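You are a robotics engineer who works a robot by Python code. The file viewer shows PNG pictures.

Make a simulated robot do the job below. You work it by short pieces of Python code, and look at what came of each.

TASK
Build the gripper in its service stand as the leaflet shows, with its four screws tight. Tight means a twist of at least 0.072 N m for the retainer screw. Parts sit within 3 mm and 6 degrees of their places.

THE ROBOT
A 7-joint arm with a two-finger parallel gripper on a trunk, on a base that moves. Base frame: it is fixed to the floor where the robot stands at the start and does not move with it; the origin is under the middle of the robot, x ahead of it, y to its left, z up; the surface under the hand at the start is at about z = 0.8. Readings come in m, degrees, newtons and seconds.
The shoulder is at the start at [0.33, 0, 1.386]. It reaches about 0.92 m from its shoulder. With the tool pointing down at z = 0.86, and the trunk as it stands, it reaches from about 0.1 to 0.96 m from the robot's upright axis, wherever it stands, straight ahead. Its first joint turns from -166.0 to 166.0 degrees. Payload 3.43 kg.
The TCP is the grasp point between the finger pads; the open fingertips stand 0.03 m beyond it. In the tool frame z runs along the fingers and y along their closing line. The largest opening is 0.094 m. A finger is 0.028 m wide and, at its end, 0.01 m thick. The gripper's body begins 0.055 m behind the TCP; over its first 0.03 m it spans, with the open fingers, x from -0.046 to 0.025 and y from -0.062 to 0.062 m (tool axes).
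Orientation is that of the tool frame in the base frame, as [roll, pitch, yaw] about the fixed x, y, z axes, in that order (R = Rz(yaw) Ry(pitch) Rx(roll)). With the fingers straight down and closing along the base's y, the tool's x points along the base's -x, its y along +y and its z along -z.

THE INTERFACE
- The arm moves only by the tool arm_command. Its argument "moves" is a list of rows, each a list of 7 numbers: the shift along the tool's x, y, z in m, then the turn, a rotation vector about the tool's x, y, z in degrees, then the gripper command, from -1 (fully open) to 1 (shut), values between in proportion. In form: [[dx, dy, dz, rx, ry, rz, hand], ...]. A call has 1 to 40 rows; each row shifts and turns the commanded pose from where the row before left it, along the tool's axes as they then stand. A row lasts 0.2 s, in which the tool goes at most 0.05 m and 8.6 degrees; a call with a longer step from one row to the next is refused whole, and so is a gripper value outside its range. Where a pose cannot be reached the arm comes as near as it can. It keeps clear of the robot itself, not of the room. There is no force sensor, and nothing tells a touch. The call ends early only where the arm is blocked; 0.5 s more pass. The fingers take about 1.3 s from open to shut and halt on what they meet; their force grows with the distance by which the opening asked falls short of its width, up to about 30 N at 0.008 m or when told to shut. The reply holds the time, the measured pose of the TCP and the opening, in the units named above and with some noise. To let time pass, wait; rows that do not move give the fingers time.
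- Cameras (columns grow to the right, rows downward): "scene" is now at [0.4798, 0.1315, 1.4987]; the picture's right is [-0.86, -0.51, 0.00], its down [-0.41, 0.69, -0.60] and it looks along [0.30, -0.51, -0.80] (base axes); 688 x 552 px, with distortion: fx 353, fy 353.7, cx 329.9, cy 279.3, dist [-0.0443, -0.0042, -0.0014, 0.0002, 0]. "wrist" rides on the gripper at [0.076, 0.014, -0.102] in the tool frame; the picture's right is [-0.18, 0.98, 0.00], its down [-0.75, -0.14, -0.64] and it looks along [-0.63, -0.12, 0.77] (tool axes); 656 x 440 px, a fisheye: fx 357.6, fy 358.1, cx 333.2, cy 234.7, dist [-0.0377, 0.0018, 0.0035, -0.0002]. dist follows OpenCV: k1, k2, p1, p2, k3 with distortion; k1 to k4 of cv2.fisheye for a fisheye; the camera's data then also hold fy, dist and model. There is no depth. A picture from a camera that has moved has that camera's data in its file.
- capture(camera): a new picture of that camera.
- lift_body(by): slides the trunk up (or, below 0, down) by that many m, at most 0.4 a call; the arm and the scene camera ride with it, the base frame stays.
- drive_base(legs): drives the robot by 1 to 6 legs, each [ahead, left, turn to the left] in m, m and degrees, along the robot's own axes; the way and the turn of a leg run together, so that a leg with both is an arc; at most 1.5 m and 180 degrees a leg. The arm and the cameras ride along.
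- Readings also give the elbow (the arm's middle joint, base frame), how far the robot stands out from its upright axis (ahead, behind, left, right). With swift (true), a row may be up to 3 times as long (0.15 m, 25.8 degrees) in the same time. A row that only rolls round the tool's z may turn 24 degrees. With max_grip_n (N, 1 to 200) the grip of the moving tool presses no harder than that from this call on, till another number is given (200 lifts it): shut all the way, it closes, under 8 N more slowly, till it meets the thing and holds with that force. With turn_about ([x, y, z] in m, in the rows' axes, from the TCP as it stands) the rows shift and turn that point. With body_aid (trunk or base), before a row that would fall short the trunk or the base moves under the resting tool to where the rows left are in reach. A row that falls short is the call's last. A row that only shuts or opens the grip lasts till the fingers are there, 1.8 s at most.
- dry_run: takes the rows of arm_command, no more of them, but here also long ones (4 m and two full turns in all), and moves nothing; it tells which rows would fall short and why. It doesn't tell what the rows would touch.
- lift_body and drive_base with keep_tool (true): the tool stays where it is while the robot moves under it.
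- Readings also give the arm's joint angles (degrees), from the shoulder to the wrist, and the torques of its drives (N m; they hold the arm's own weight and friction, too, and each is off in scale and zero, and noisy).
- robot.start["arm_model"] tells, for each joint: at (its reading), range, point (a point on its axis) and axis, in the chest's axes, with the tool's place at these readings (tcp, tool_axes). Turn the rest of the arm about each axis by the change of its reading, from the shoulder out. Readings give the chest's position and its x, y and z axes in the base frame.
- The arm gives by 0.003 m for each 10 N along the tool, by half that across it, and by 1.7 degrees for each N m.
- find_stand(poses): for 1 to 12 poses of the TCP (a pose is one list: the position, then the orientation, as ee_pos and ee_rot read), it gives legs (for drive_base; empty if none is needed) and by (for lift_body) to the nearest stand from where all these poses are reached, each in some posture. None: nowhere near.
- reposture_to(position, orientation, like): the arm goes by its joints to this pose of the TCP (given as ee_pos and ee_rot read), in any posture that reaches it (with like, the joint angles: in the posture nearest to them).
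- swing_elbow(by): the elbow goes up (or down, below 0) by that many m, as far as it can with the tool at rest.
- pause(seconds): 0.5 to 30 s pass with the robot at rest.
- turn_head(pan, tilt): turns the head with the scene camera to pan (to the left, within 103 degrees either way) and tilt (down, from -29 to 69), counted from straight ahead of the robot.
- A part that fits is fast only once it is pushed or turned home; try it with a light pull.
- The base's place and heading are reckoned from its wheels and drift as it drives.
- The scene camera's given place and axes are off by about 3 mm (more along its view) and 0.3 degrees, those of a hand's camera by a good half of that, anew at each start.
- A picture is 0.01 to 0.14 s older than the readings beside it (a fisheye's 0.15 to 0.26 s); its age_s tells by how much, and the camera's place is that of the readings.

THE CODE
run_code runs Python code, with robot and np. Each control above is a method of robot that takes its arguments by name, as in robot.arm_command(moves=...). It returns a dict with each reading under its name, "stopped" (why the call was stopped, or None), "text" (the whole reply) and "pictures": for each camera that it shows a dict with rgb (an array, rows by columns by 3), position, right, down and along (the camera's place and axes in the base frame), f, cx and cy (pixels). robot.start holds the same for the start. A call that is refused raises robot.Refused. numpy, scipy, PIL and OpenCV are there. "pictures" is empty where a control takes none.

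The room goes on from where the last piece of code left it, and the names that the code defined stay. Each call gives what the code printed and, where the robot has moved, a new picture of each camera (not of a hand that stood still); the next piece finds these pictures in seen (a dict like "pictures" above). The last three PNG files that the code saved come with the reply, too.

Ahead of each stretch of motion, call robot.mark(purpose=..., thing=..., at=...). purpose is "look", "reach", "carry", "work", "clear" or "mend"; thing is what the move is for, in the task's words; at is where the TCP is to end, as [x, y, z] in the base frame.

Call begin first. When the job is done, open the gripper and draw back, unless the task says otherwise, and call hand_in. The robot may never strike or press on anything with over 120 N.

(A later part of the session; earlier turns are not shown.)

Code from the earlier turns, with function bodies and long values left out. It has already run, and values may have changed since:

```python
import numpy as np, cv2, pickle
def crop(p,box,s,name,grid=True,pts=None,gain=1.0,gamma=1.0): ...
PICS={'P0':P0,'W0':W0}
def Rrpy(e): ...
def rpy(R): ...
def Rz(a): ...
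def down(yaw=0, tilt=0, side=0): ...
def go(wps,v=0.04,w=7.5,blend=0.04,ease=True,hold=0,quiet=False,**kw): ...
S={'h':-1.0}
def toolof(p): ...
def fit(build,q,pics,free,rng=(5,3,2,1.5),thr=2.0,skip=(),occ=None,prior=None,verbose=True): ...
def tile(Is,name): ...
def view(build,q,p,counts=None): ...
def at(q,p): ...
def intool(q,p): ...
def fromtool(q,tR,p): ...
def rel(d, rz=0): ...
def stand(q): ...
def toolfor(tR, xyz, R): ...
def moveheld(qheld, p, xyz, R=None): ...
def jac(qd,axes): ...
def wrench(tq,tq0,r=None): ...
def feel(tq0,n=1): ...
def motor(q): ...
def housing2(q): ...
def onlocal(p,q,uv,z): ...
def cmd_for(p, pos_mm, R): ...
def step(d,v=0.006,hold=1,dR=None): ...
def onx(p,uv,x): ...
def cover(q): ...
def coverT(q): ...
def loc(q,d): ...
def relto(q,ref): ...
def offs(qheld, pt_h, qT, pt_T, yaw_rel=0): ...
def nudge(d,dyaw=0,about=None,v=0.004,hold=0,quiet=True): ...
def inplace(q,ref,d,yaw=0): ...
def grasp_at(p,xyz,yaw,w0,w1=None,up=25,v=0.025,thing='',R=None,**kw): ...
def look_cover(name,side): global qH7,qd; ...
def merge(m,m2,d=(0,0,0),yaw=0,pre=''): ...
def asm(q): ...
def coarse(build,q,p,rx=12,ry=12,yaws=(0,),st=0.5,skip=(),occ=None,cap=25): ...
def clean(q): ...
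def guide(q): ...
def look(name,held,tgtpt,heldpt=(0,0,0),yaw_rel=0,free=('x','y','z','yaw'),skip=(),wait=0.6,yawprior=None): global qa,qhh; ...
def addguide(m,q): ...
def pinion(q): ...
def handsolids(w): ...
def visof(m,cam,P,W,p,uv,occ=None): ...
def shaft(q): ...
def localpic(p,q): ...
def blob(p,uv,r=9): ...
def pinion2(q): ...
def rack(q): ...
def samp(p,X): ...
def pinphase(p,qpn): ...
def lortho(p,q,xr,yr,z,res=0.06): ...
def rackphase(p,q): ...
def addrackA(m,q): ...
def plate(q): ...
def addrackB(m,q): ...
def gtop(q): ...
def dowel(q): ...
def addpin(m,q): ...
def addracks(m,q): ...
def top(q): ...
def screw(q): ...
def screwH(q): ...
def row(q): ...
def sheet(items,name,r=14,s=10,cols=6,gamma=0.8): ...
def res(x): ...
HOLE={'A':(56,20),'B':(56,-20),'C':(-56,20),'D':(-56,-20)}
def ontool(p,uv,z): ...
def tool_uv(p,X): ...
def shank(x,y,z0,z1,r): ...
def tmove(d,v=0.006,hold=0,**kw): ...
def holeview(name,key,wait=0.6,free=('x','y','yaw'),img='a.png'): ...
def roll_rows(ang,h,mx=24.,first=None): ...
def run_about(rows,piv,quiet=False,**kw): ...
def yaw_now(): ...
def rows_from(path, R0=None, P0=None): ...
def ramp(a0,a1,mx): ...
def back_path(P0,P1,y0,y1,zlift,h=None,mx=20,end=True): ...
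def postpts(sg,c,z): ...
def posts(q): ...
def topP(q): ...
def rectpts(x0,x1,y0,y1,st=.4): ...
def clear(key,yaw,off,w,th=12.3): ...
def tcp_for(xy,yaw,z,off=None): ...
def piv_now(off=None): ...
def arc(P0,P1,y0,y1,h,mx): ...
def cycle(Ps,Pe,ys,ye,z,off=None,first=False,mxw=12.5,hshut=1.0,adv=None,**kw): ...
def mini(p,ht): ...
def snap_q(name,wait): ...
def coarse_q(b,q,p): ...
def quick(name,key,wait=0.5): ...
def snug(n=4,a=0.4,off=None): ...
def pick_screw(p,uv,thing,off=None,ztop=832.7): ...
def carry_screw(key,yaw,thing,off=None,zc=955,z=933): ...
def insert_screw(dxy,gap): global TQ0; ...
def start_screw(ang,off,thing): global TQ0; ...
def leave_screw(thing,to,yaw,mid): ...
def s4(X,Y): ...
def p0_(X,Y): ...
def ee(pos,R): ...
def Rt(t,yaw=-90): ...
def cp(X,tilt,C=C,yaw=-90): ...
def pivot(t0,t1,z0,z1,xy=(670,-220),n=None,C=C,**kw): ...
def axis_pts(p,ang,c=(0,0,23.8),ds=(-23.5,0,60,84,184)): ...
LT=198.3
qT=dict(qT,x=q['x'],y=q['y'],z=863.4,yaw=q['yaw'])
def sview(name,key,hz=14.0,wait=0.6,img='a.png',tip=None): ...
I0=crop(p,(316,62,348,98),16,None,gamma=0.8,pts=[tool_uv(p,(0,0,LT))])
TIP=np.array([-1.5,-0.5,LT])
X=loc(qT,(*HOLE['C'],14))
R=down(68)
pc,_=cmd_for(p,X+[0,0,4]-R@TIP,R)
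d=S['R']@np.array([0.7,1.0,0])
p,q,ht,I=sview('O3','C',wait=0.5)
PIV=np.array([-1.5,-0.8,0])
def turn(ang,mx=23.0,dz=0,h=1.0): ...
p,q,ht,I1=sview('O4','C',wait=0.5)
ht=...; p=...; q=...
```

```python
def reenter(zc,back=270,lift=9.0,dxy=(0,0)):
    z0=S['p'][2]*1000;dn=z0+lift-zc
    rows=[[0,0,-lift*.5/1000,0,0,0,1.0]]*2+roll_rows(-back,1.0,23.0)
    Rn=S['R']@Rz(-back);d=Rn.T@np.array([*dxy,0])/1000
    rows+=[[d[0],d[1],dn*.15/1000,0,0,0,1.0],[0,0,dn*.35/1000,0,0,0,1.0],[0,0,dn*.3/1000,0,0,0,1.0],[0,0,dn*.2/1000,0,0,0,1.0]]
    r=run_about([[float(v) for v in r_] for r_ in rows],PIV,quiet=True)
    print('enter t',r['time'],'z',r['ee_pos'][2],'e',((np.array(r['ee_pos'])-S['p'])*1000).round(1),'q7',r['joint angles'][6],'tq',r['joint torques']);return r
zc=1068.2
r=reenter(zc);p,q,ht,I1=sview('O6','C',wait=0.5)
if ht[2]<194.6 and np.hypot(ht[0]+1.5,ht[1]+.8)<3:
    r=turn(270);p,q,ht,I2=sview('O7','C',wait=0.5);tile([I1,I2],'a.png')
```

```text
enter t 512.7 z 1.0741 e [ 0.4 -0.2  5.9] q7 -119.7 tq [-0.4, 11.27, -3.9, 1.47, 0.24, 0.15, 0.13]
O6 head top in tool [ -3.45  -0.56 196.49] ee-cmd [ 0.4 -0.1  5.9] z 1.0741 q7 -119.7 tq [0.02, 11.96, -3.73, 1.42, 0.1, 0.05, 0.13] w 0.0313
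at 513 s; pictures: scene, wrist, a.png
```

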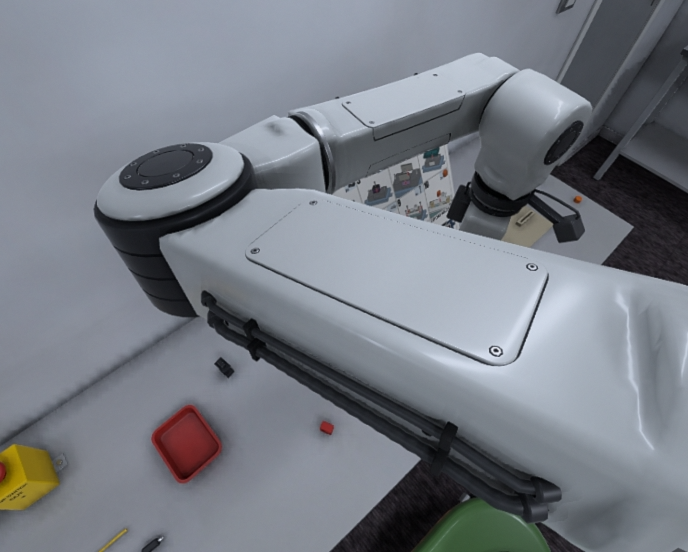

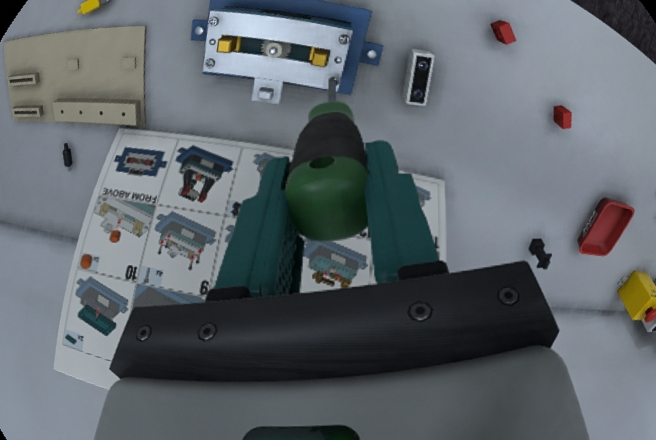

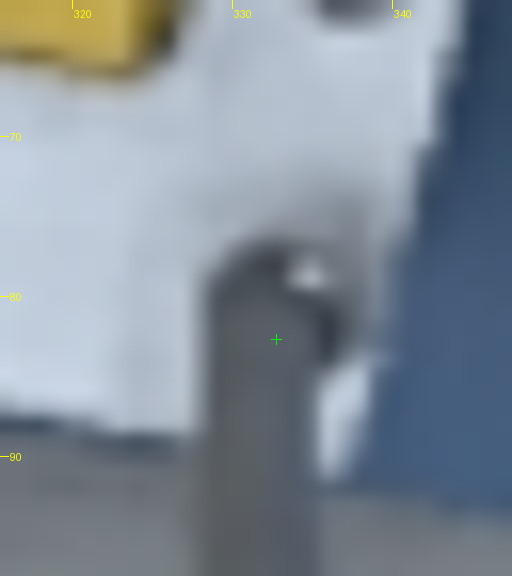

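```python
robot.mark(purpose='mend',thing='second retainer screw',at=(S['p']+S['R']@np.array([-0.003,0,0])).tolist())
d=S['R']@np.array([-3.0,0.2,0])
go([(S['p']+[0,0,0.008],None),(S['p']+np.array([d[0],d[1],8.5])/1000,None)],v=0.004,quiet=True,blend=0.001)
p,q,ht,I1=sview('O8','C',wait=0.6);TQ0=np.array(S['last']['joint torques'])
tile([crop(PICS[k],(305,60,360,125),9,None,gamma=0.8,pts=tool_uv(PICS[k],[(0,0,LT),(0,0,LT-100)])) for k in('O1','O5','O8')],'a.png')
```

```text
O8 head top in tool [ -0.46  -1.83 198.46] ee-cmd [ 0.   0.7 -1.7] z 1.075 q7 -119.0 tq [0.0, 14.67, -9.4, 3.02, -1.01, 0.0, 0.09] w 0.0313
at 515 s; pictures: scene, wrist, a.png
```

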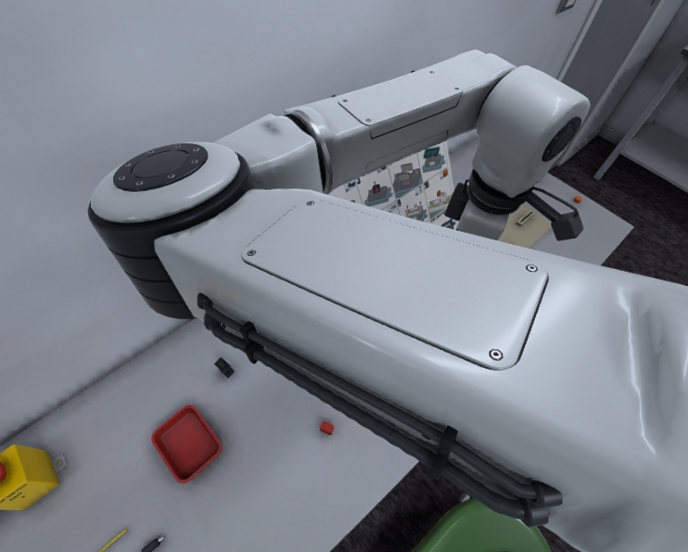

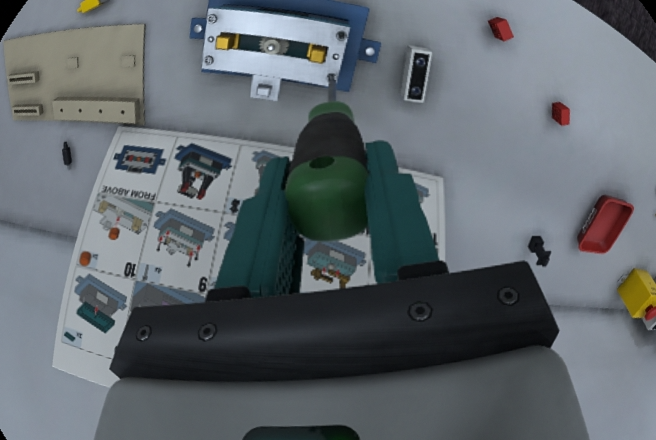

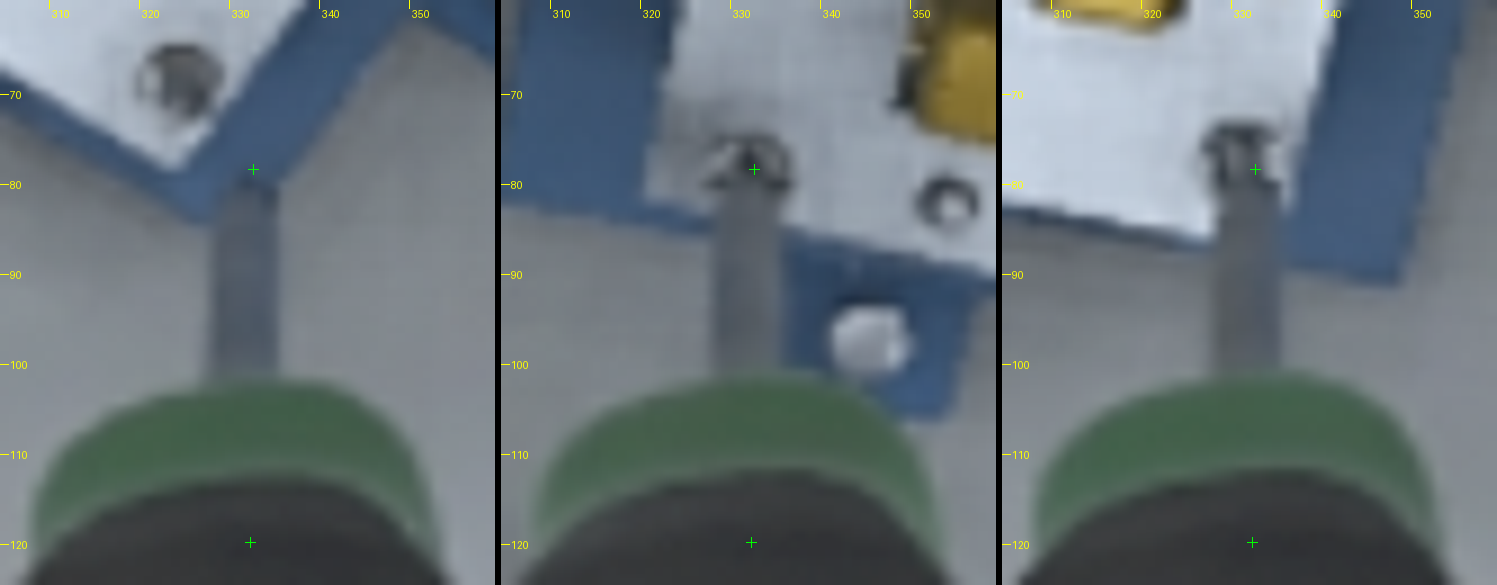

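```python
def collar(p):
    a=p['rgb'].astype(float);g=(a[...,1]-.5*(a[...,0]+a[...,2]))/(a.sum(-1)/3+20)
    ref=np.median(g[104:108,326:340]);vs=[]
    for u in range(329,335):
        c=g[94:108,u];bg=np.median(c[:3]);f=np.clip((c-bg)/(ref-bg),0,1);vs.append(107.5-f.sum())
    return float(np.mean(vs))
for k in['N11','O1','O2','O3','O4','O5','O6','O8']: print(k,round(collar(PICS[k]),2))
PIV=np.array([-0.5,-0.8,0])
d=S['R']@np.array([0,-1.0,0])
robot.mark(purpose='work',thing='second retainer screw',at=[S['p'][0],S['p'][1],1.069])
go([(S['p']+np.array([d[0],d[1],-0.5])/1000,None),(S['p']+np.array([d[0],d[1],-8.0])/1000,None)],v=0.003,quiet=True,blend=0.001);feel(TQ0)
p,q,ht,I1=sview('O9','C',wait=0.5);print(collar(p))
```

```text
N11 102.32
O1 102.05
O2 102.13
O3 102.18
O4 102.33
O5 101.43
O6 101.29
O8 101.42
   F [-0.8  3.4 10.5] M [-0.6   0.01 -0.04]
O9 head top in tool [-1.6000e-01 -7.9000e-01  1.9294e+02] ee-cmd [0.2 0.4 1.2] z 1.0699 q7 -118.8 tq [0.01, 13.38, -6.88, 2.01, -0.28, 0.14, 0.07] w 0.0313
101.45163862839406
at 516 s; pictures: scene, wrist, a.png
```

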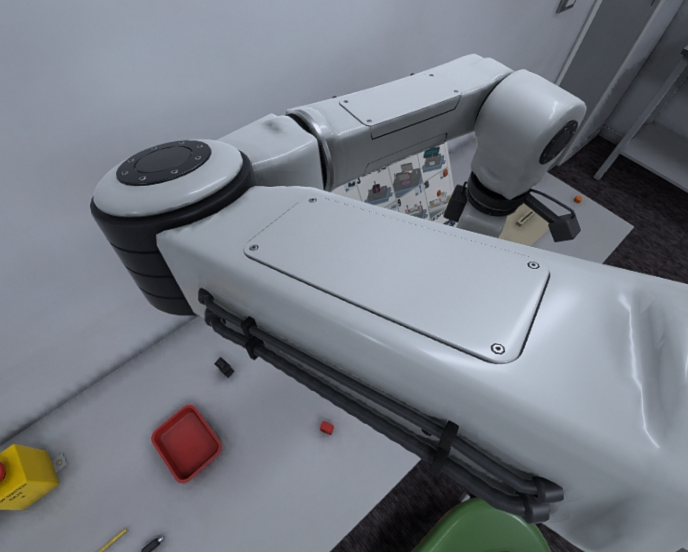

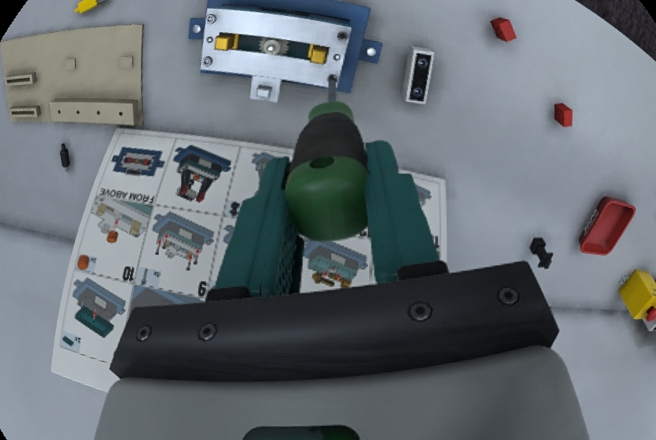

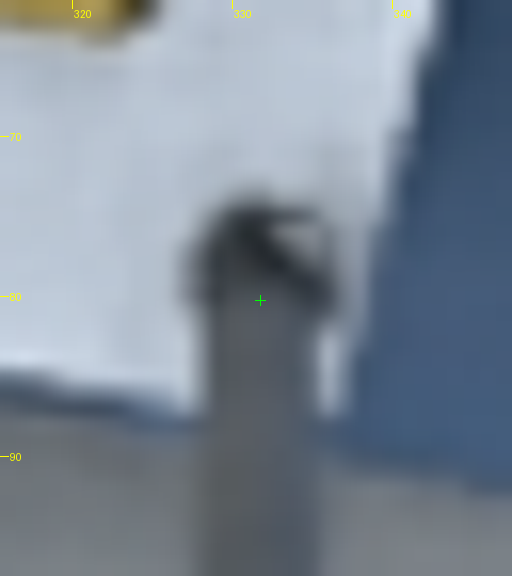

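```python
def tipxy(p): return np.array([-0.1-2.0*(collar(p)-101.45),-0.8])
NP=[10]
def nm():
    NP[0]+=1;return 'O%d'%NP[0]
def enter(key,zc,hz=14.0,off=None):
    # from hover: look, correct, descend to commanded height zc
    global TQ0,PIV
    p,q,ht,I=sview(nm(),key,hz=hz,wait=0.5,img=None);TQ0=np.array(S['last']['joint torques']);tp=tipxy(p);PIV=np.r_[tp,0]
    d=S['R']@np.r_[ht[:2]-tp,0];dz=zc-S['p'][2]*1000;print('   corr',(ht[:2]-tp).round(2),'tip',tp.round(2))
    go([(S['p']+np.array([d[0],d[1],-0.5])/1000,None),(S['p']+np.array([d[0],d[1],dz])/1000,None)],v=0.0035,quiet=True,blend=0.001);feel(TQ0)
    p,q,ht,I=sview(nm(),key,hz=hz,wait=0.5,img=None);return p,ht,I
def rewind(back=270,lift=9.5):
    rows=[[0,0,-lift*.5/1000,0,0,0,1.0]]*2+roll_rows(-back,1.0,23.0)
    return run_about(rows,PIV,quiet=True)
r=turn(270);p,q,ht,I1=sview(nm(),'C',wait=0.5,img=None);zprev=ht[2];zc=S['p'][2]*1000-0.75
rewind();p,ht,I2=enter('C',zc)
Is=[I1,I2]
if ht[2]<zprev+1.2:
    r=turn(270);p,q,ht,I3=sview(nm(),'C',wait=0.5,img=None);Is.append(I3)
tile(Is,'a.png')
```

```text
turn 270 t 519.5 z 1.0692 e [0.4 0.1 0.5] q7 146.9 tq [-0.16, 14.97, -7.05, 0.94, -0.51, 0.12, 0.11] w 0.0313
O11 head top in tool [  0.88  -0.64 192.46] ee-cmd [0.5 0.2 0.5] z 1.0692 q7 146.9 tq [-0.04, 14.62, -7.27, 1.05, -0.42, 0.02, 0.11] w 0.0313
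O12 head top in tool [ -0.57  -0.55 200.25] ee-cmd [ 0.6  1.4 -1.2] z 1.077 q7 -120.0 tq [-0.05, 15.51, -9.93, 2.62, -1.08, -0.03, 0.1] w 0.0313
   corr [-0.93  0.25] tip [ 0.35 -0.8 ]
   F [0.1 2.6 8.6] M [-0.52  0.14 -0.06]
O13 head top in tool [ 8.0000e-02 -9.0000e-01  1.9218e+02] ee-cmd [ 1.  -0.3  1.3] z 1.0693 q7 -119.5 tq [-0.02, 14.07, -7.45, 2.09, -0.49, 0.03, 0.09] w 0.0313
turn 270 t 528.5 z 1.0681 e [ 0.9 -0.7  0.2] q7 146.3 tq [-0.73, 14.32, -6.91, 0.56, -0.24, 0.19, 0.13] w 0.0313
O14 head top in tool [  1.46  -0.72 191.23] ee-cmd [ 1.1 -0.5  0.2] z 1.0681 q7 146.4 tq [-0.11, 14.58, -6.76, 0.82, -0.21, 0.15, 0.07] w 0.0313
at 529 s; pictures: scene, wrist, a.png
```

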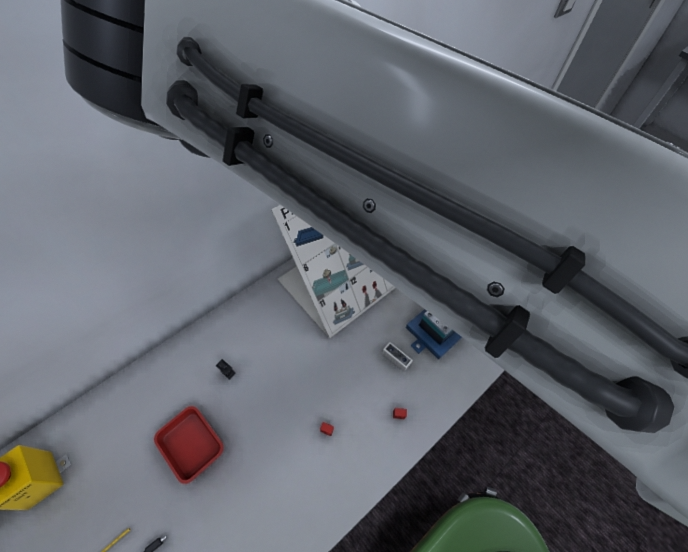

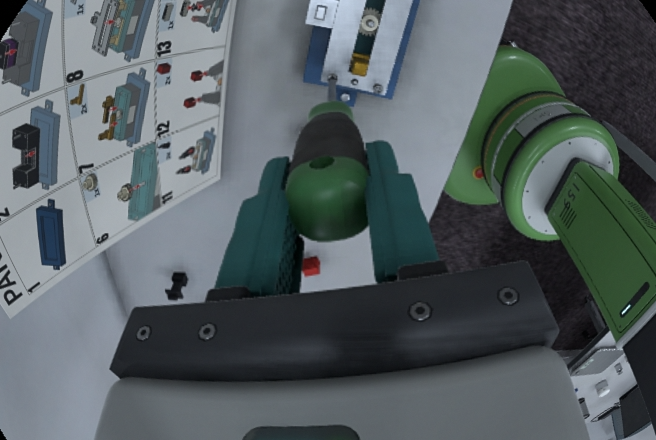

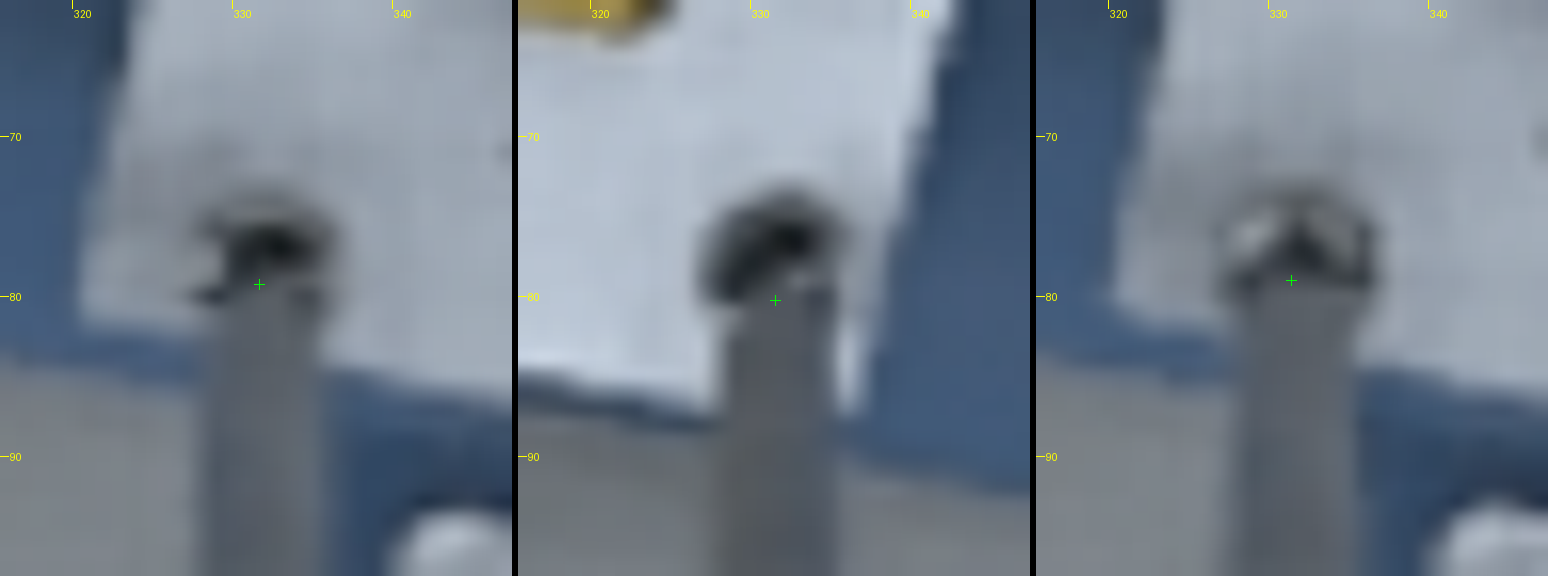

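```python
def turn_read(ang,mx=15):
    rows=roll_rows(ang-1.0,1.0,mx)+[[0,0,0,0,0,0.5,1.0]]*2
    r=run_about(rows,PIV,quiet=True)
    print('  +%g'%ang,'z',r['ee_pos'][2],'e',((np.array(r['ee_pos'])-S['p'])*1000).round(1),'q7',r['joint angles'][6],'tq7',r['joint torques'][6],'w',r['width'],'yaw err',round((rpy(Rrpy(r['ee_rot'])@S['R'].T))[2],1));return r
zprev=ht[2];zc=S['p'][2]*1000-1.0
rewind();p,ht,I2=enter('C',zc)
tot=0
if ht[2]<zprev+1.2:
    for a in(90,60,60,60):
        r=turn_read(a);tot+=a
        if r['joint torques'][6]>0.19: break
    p,q,ht,I3=sview(nm(),'C',wait=0.5,img=None);tile([I2,I3],'a.png')
print(tot)
```

```text
O15 head top in tool [ 5.5000e-01 -1.1000e-01  1.9689e+02] ee-cmd [ 1.1 -0.6 -3.4] z 1.074 q7 -118.9 tq [0.18, 15.5, -9.53, 2.81, -1.04, -0.01, 0.13] w 0.0313
   corr [-0.49  0.69] tip [ 1.03 -0.8 ]
   F [-0.2  2.  12. ] M [-0.39  0.1   0.01]
O16 head top in tool [  0.73  -0.94 191.45] ee-cmd [ 2.3 -0.1  2.2] z 1.0692 q7 -118.8 tq [-0.14, 13.77, -6.75, 1.95, -0.08, 0.02, 0.11] w 0.0313
  +90 z 1.068 e [1.8 0.9 1. ] q7 -31.3 tq7 0.04 w 0.0313 yaw err 0.2
  +60 z 1.0689 e [ 2.  -0.   1.9] q7 27.2 tq7 0.11 w 0.0313 yaw err 0.3
  +60 z 1.0684 e [ 0.6 -0.9  1.4] q7 85.7 tq7 0.1 w 0.0313 yaw err 0.0
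  +60 z 1.0689 e [-0.3 -1.2  1.9] q7 145.8 tq7 0.09 w 0.0313 yaw err -0.1
O17 head top in tool [  1.61  -0.77 191.18] ee-cmd [-0.3 -1.2  1.9] z 1.0689 q7 145.8 tq [0.1, 14.56, -6.65, 1.32, -0.34, 0.04, 0.1] w 0.0313
270
at 542 s; pictures: scene, wrist, a.png
```

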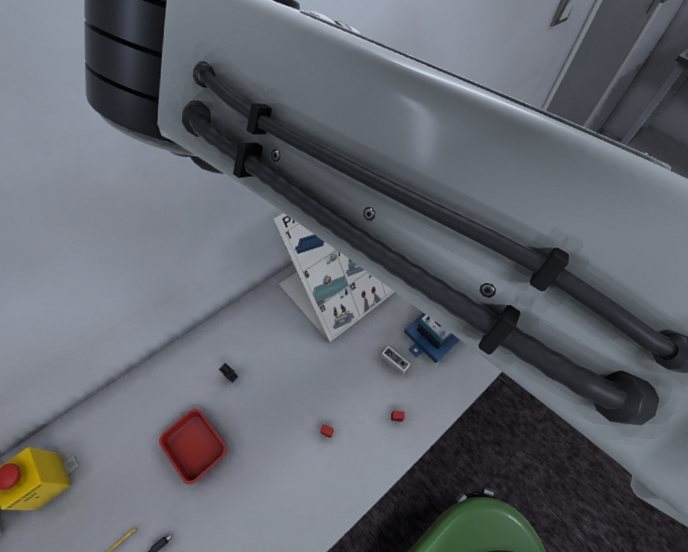

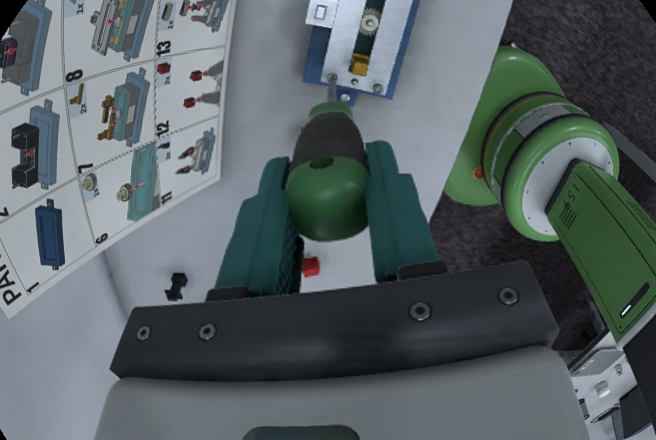

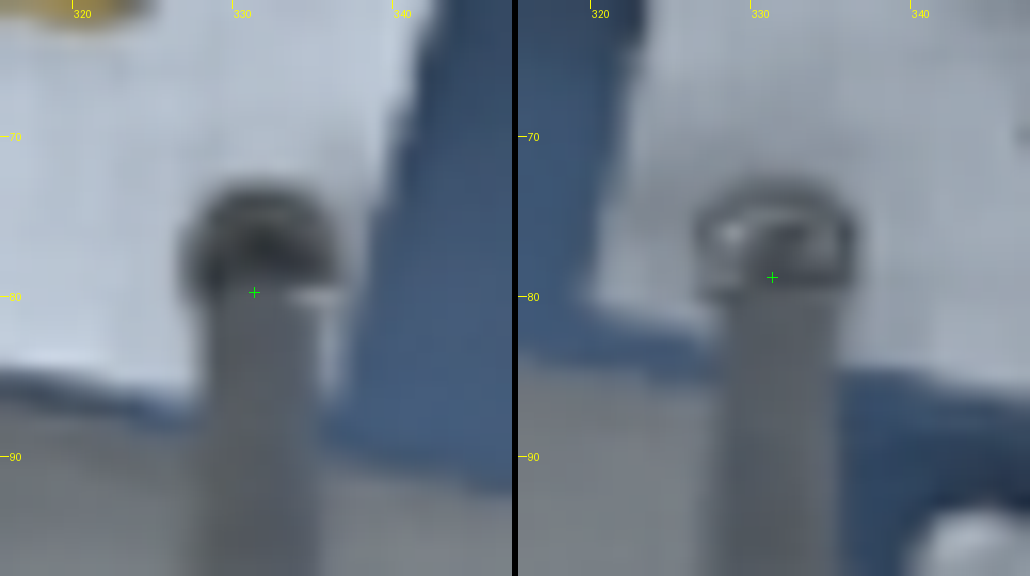

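```python
def stroke_steps(key,zprev,steps=(90,60,60,60),dz=0.65,thr=0.19):
    zc=S['p'][2]*1000-dz
    rewind(lift=10.5);p,ht,I2=enter(key,zc);tot=0;hit=False
    if ht[2]>zprev+1.3: print('not engaged?');I2.save('a.png');return None,ht[2]
    for a in steps:
        r=turn_read(a) if a<200 else turn(a);tot+=a
        if r['joint torques'][6]>thr: hit=True;break
    p,q,ht,I3=sview(nm(),key,wait=0.5,img=None);tile([I2,I3],'a.png');print('turned',tot,'hit',hit)
    return hit,ht[2]
hit,zprev=stroke_steps('C',ht[2],dz=0.4)
```

```text
O18 head top in tool [  1.59  -1.05 198.97] ee-cmd [ 0.4  0.5 -1.3] z 1.0761 q7 -116.6 tq [0.06, 14.53, -9.46, 3.62, -1.07, 0.0, 0.1] w 0.0313
   corr [ 0.21 -0.25] tip [ 1.37 -0.8 ]
   F [ 0.1  2.5 11.8] M [-0.47  0.15 -0.05]
O19 head top in tool [  0.89  -1.06 191.  ] ee-cmd [0.2 0.4 1.6] z 1.0681 q7 -116.5 tq [0.03, 12.91, -6.65, 2.39, -0.32, 0.11, 0.12] w 0.0313
  +90 z 1.0688 e [ 1.4 -0.8  2.3] q7 -31.3 tq7 0.1 w 0.0313 yaw err 0.3
  +60 z 1.0678 e [ 1.5 -0.8  1.3] q7 27.2 tq7 0.1 w 0.0313 yaw err -0.1
  +60 z 1.0673 e [ 0.3 -0.5  0.8] q7 84.9 tq7 0.12 w 0.0313 yaw err 0.2
  +60 z 1.0683 e [ 0.4 -1.   1.8] q7 144.3 tq7 0.06 w 0.0313 yaw err -0.0
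O20 head top in tool [  2.67  -0.98 190.77] ee-cmd [ 0.3 -1.1  1.8] z 1.0683 q7 144.2 tq [-0.13, 14.81, -6.87, 1.39, -0.64, -0.04, 0.11] w 0.0313
turned 270 hit False
at 556 s; pictures: scene, wrist, a.png
```

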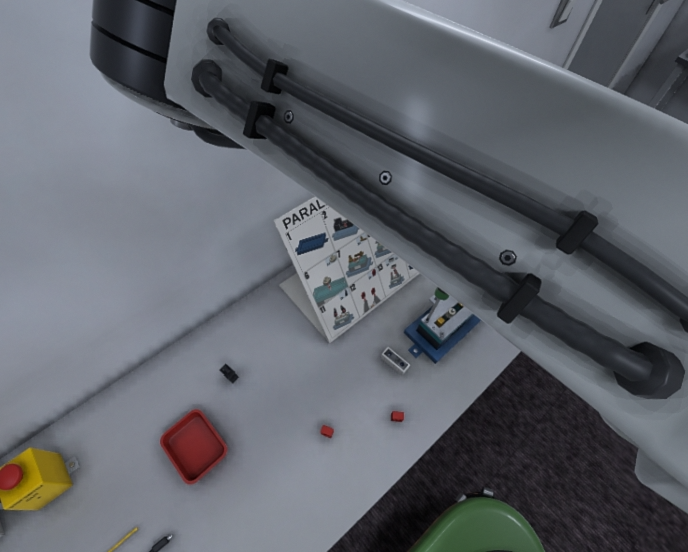

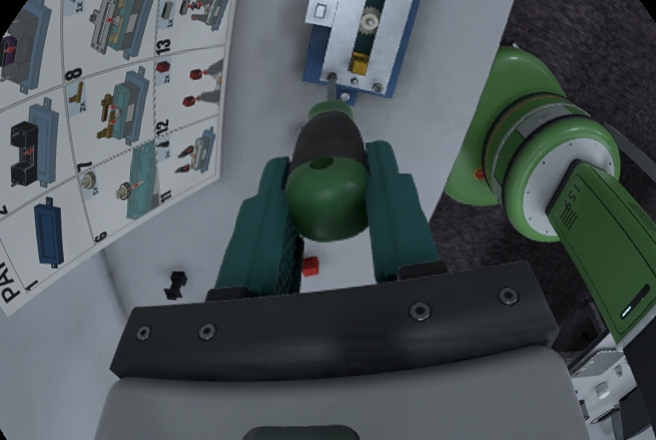

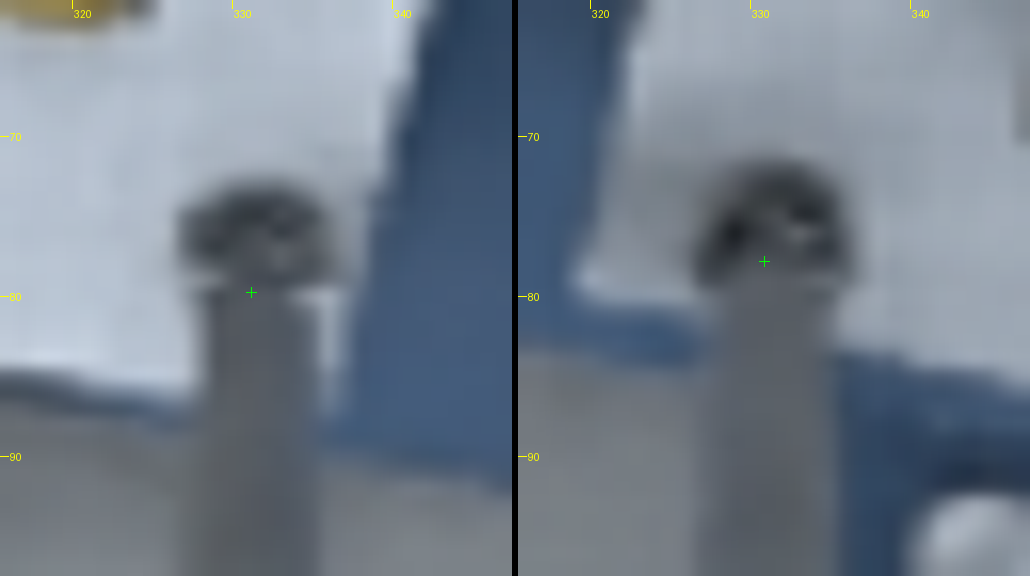

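```python
_enter0=enter
def enter(key,zc,hz=14.0):
    global PIV
    out=_enter0(key,zc,hz);PIV=PIV-np.array([np.clip(0.5*PIV[0],-0.5,0.9),0,0]);return out
hit,zprev=stroke_steps('C',zprev,steps=(60,50,50,50,60),dz=0.6)
```

```text
O21 head top in tool [  1.89  -1.16 198.99] ee-cmd [ 1.4  1.5 -1.1] z 1.0759 q7 -117.0 tq [0.22, 15.14, -9.69, 3.51, -1.07, -0.03, 0.14] w 0.0313
   corr [-0.95 -0.36] tip [ 2.84 -0.8 ]
   F [0.  1.4 9.8] M [-0.08 -0.05 -0.07]
O22 head top in tool [  1.79  -1.27 191.03] ee-cmd [0.7 0.3 2.5] z 1.0685 q7 -116.7 tq [0.05, 13.41, -7.66, 3.0, -0.63, 0.22, 0.09] w 0.0313
  +60 z 1.0677 e [ 0.2 -0.1  1.7] q7 -59.6 tq7 0.03 w 0.0313 yaw err -0.0
  +50 z 1.0678 e [0.8 0.5 1.8] q7 -12.3 tq7 0.08 w 0.0313 yaw err 0.3
  +50 z 1.0677 e [0.5 0.6 1.7] q7 36.2 tq7 0.13 w 0.0313 yaw err -0.0
  +50 z 1.066 e [ 0.6 -0.4  0. ] q7 84.9 tq7 0.15 w 0.0313 yaw err 0.1
  +60 z 1.0667 e [1.5 0.  0.7] q7 144.9 tq7 0.14 w 0.0313 yaw err -0.0
O23 head top in tool [  2.9   -0.96 189.79] ee-cmd [1.6 0.2 0.7] z 1.0667 q7 145.0 tq [-0.01, 12.92, -4.61, 0.47, 0.1, 0.21, 0.11] w 0.0313
turned 270 hit False
at 571 s; pictures: scene, wrist, a.png
```

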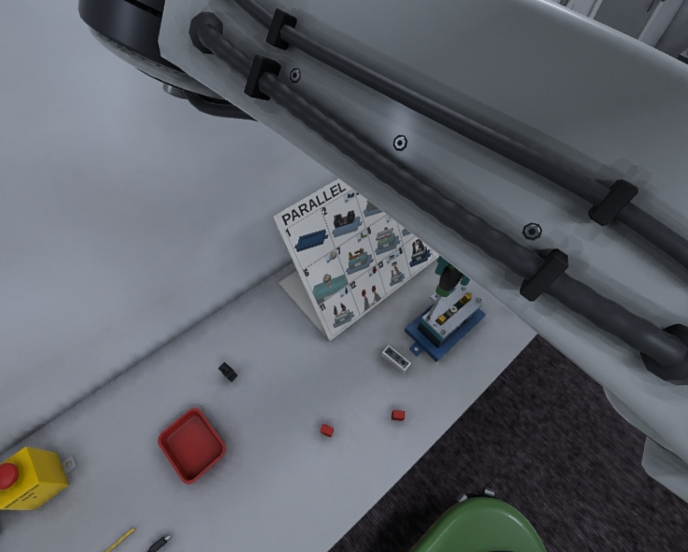

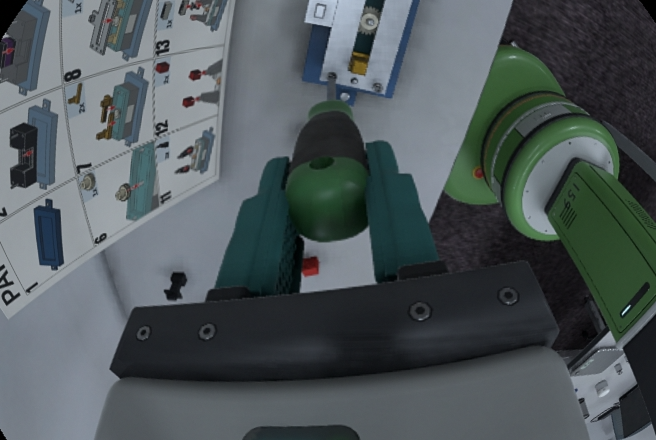

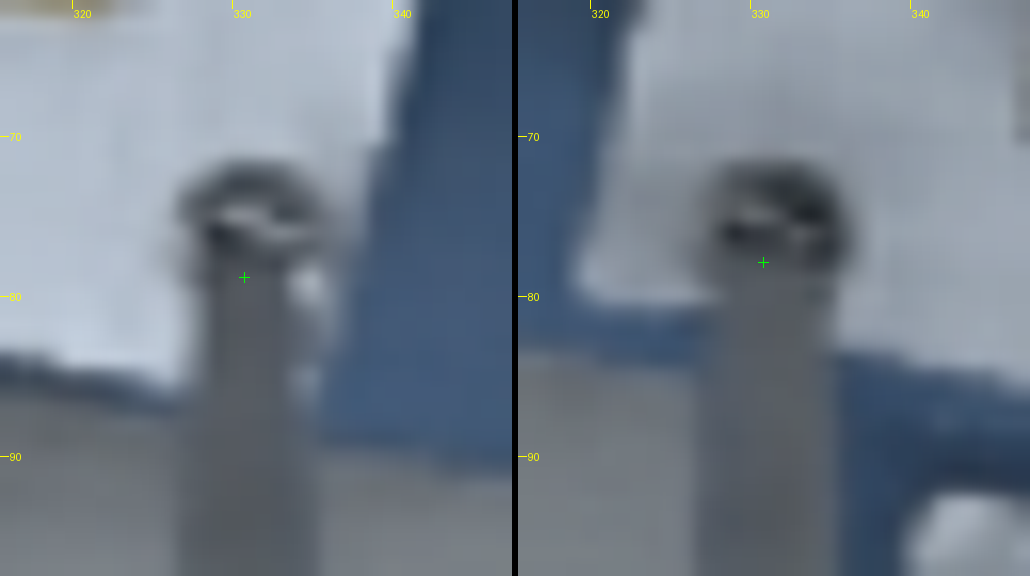

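```python
hit,zprev=stroke_steps('C',zprev+0.3,steps=(30,)*9,dz=-0.3)
```

```text
O24 head top in tool [  3.4   -0.96 197.19] ee-cmd [ 0.7  0.7 -2.3] z 1.0742 q7 -119.7 tq [-0.08, 15.47, -9.83, 2.72, -1.04, 0.0, 0.03] w 0.0313
   corr [ 0.15 -0.16] tip [ 3.25 -0.8 ]
   F [2.1 1.6 8.8] M [-0.34  0.64 -0.04]
O25 head top in tool [  1.83  -1.35 190.92] ee-cmd [ 0.2 -0.7  1.9] z 1.0682 q7 -119.7 tq [0.14, 14.2, -7.67, 2.12, -0.48, 0.11, 0.11] w 0.0313
  +30 z 1.0672 e [0.1 0.8 0.9] q7 -91.1 tq7 0.19 w 0.0313 yaw err 0.1
  +30 z 1.0672 e [0.6 1.6 0.9] q7 -61.8 tq7 0.18 w 0.0313 yaw err 0.2
  +30 z 1.0663 e [0.5 1.1 0. ] q7 -32.7 tq7 0.23 w 0.0313 yaw err 0.2
O26 head top in tool [  1.87  -0.47 190.04] ee-cmd [0.4 1.1 0. ] z 1.0663 q7 -32.6 tq [0.68, 14.03, -7.17, 2.43, -0.57, 0.43, 0.21] w 0.0313
turned 90 hit True
at 581 s; pictures: scene, wrist, a.png
```

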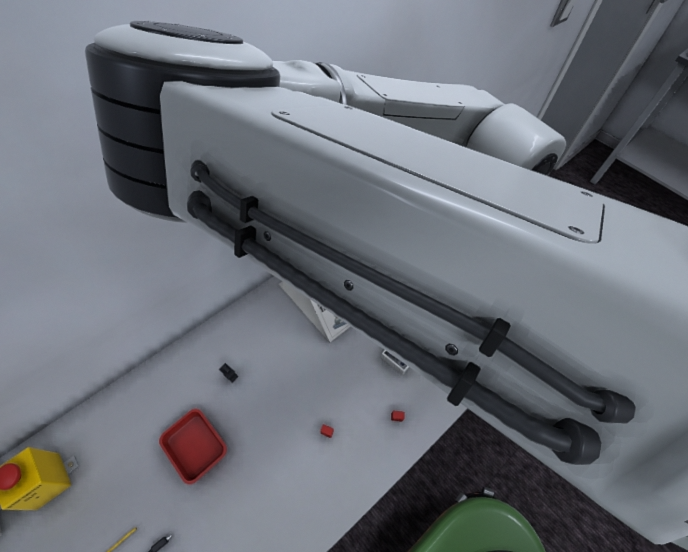

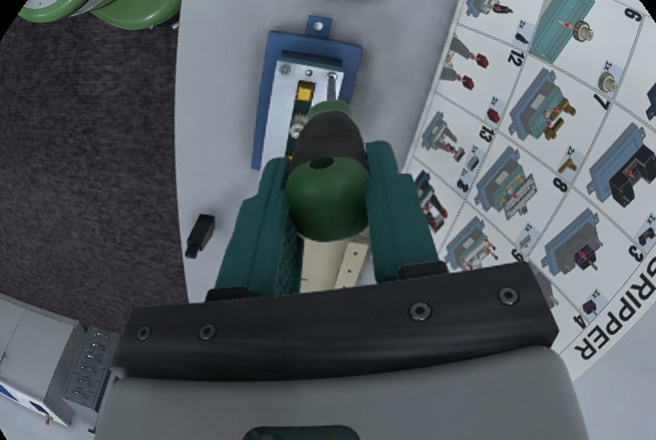

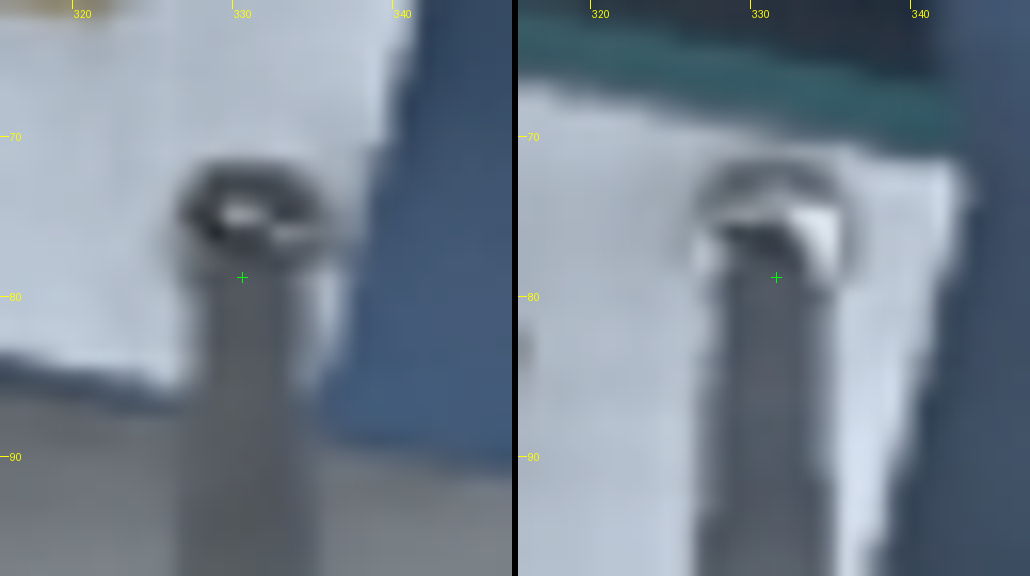

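```python
def hold_read(n=5):
    T=[robot.pause(seconds=0.5)['joint torques'][6] for _ in range(n)];print('  rest',T,round(np.mean(T),3));return np.mean(T)
hold_read(6)
T=[run_about([[0,0,0,0,0,0.6,1.0]]*2,PIV,quiet=True)['joint torques'][6] for _ in range(3)];print(T,np.mean(T))
```

```text
rest [0.16, 0.19, 0.15, 0.19, 0.16, 0.13] 0.163
[0.23, 0.22, 0.27] 0.24
at 586 s; pictures: scene, wrist
```

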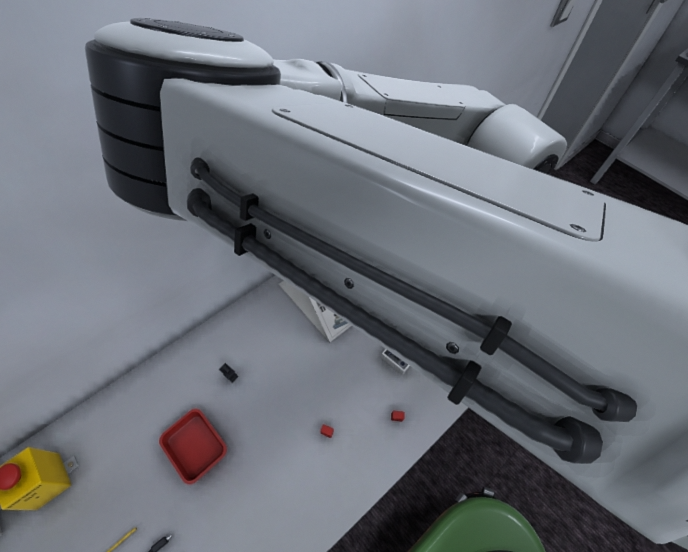

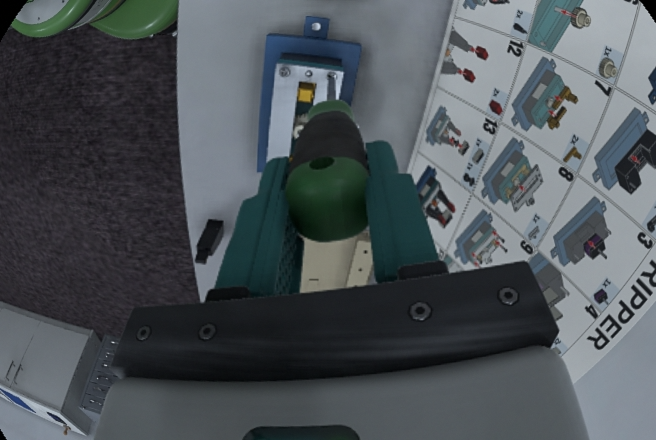

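```python
def goto_screw(key,yaw,thing,hz=14.2):
    p=PICS['O%d'%NP[0]];tp=tipxy(p);R=down(yaw);X=loc(qT,(*HOLE[key],hz))
    pt=(X+[0,0,3.5]-R@np.r_[tp,LT])/1000+np.array([-0.0006,-0.0003,0.001]);p0=S['p'].copy()
    robot.mark(purpose='carry',thing='screwdriver',at=pt.tolist())
    y0=yaw_now();y0=y0-360 if y0>yaw else y0;d=pt-p0
    go([(p0+[0,0,0.012],None),(np.r_[(p0+0.08*d)[:2],1.096],down(y0+(yaw-y0)*.1)),(np.r_[(p0+0.5*d)[:2],1.098],down(y0+(yaw-y0)*.5)),(np.r_[(p0+0.95*d)[:2],1.096],down(y0+(yaw-y0)*.92)),(pt,R)],v=0.02,w=8.4,blend=0.008)
    robot.mark(purpose='work',thing=thing,at=(pt-[0,0,0.012]).tolist())
goto_screw('B',54,'fourth retainer screw')
p,q,ht,I=sview(nm(),'B',hz=14.0,wait=0.6);print(tipxy(p))
```

```text
t 589.8 pos [0.7188, -0.7439, 1.0791] rot [-179.7, 0.2, -125.9] w 0.0313 err mm [-0.8  0.4 -1.3] deg [-0.01 -0.36  0.1 ] stop None
   q [-3.9, 79.4, 101.3, 110.6, -75.7, -83.5, -161.6] tq [0.08, 16.56, -10.56, 2.81, -1.09, -0.03, 0.13]
O27 head top in tool [  5.35  -1.3  201.57] ee-cmd [-0.9  0.4 -1.1] z 1.0793 q7 -161.6 tq [-0.08, 16.44, -9.9, 2.89, -1.04, -0.02, 0.11] w 0.0313
[ 2.79875882 -0.8       ]
at 590 s; pictures: scene, wrist, a.png
```

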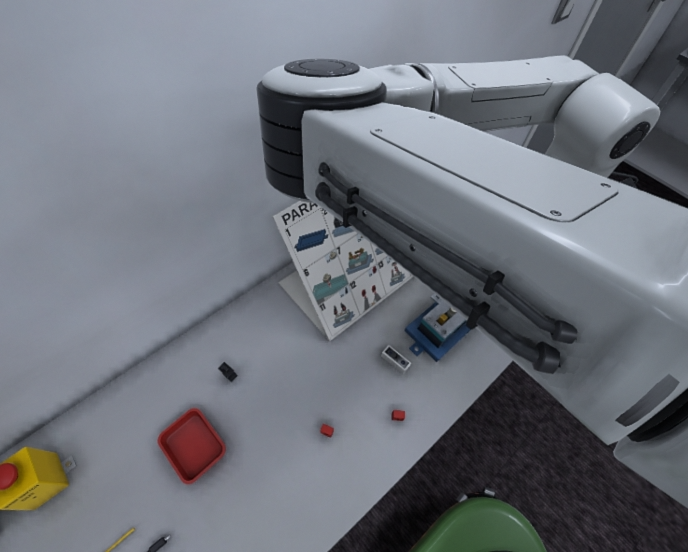

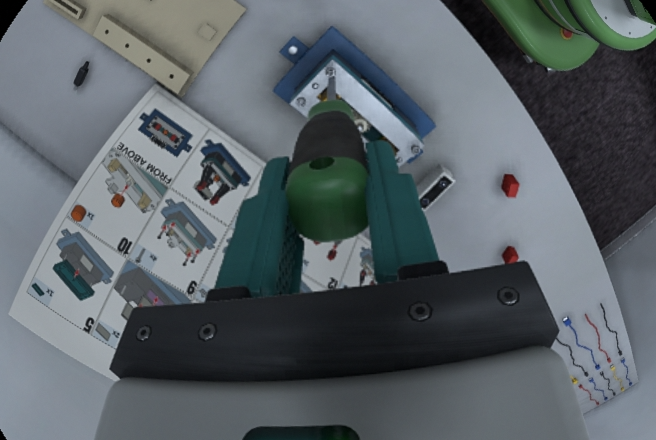

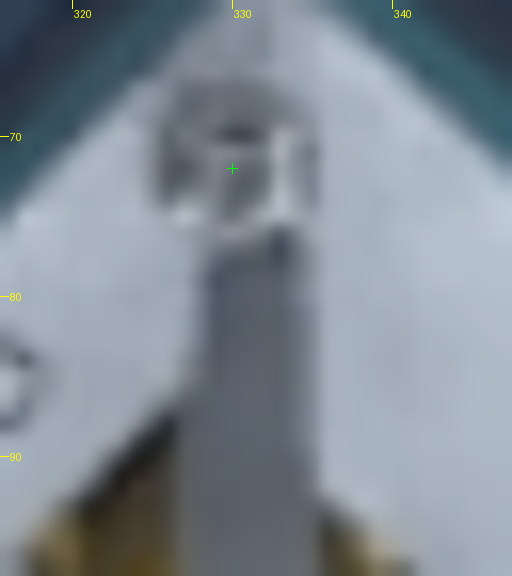

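```python
p,ht,I1=enter('B',S['p'][2]*1000-10.0);z0=ht[2]
if ht[2]<197.3:
    r=turn(100,15);p,q,ht,I2=sview(nm(),'B',wait=0.5,img=None)
    r=turn(220);p,q,ht,I3=sview(nm(),'B',wait=0.5,img=None);tile([I1,I2,I3],'a.png')
else: I1.save('a.png')
```

```text
O28 head top in tool [  5.37  -1.23 201.57] ee-cmd [-0.9  0.4 -1.1] z 1.0793 q7 -161.6 tq [0.0, 16.21, -10.52, 3.02, -1.02, 0.01, 0.06] w 0.0313
   corr [ 2.7  -0.43] tip [ 2.68 -0.8 ]
   F [-0.1  2.  11.9] M [-0.37 -0.18  0.06]
O29 head top in tool [  2.62  -0.65 194.9 ] ee-cmd [ 1.  -0.5  1.9] z 1.0723 q7 -161.3 tq [0.18, 14.28, -7.25, 2.09, -0.37, 0.09, 0.09] w 0.0313
turn 100 t 594.6 z 1.0718 e [ 1.4 -0.5  1.4] q7 -62.7 tq [-0.06, 14.11, -7.38, 1.54, -0.27, 0.14, 0.13] w 0.0313
O30 head top in tool [  2.06  -0.74 194.94] ee-cmd [ 1.4 -0.5  1.4] z 1.0718 q7 -62.8 tq [-0.05, 14.68, -7.09, 1.34, -0.29, 0.07, 0.09] w 0.0313
turn 220 t 597.8 z 1.0714 e [1.3 1.8 1. ] q7 155.4 tq [-0.73, 15.63, -6.97, 0.66, -0.38, 0.01, 0.13] w 0.0313
O31 head top in tool [  2.65  -0.95 193.86] ee-cmd [1.4 1.9 1. ] z 1.0714 q7 155.5 tq [0.11, 15.24, -7.02, 0.84, -0.31, 0.02, 0.08] w 0.0313
at 598 s; pictures: scene, wrist, a.png
```

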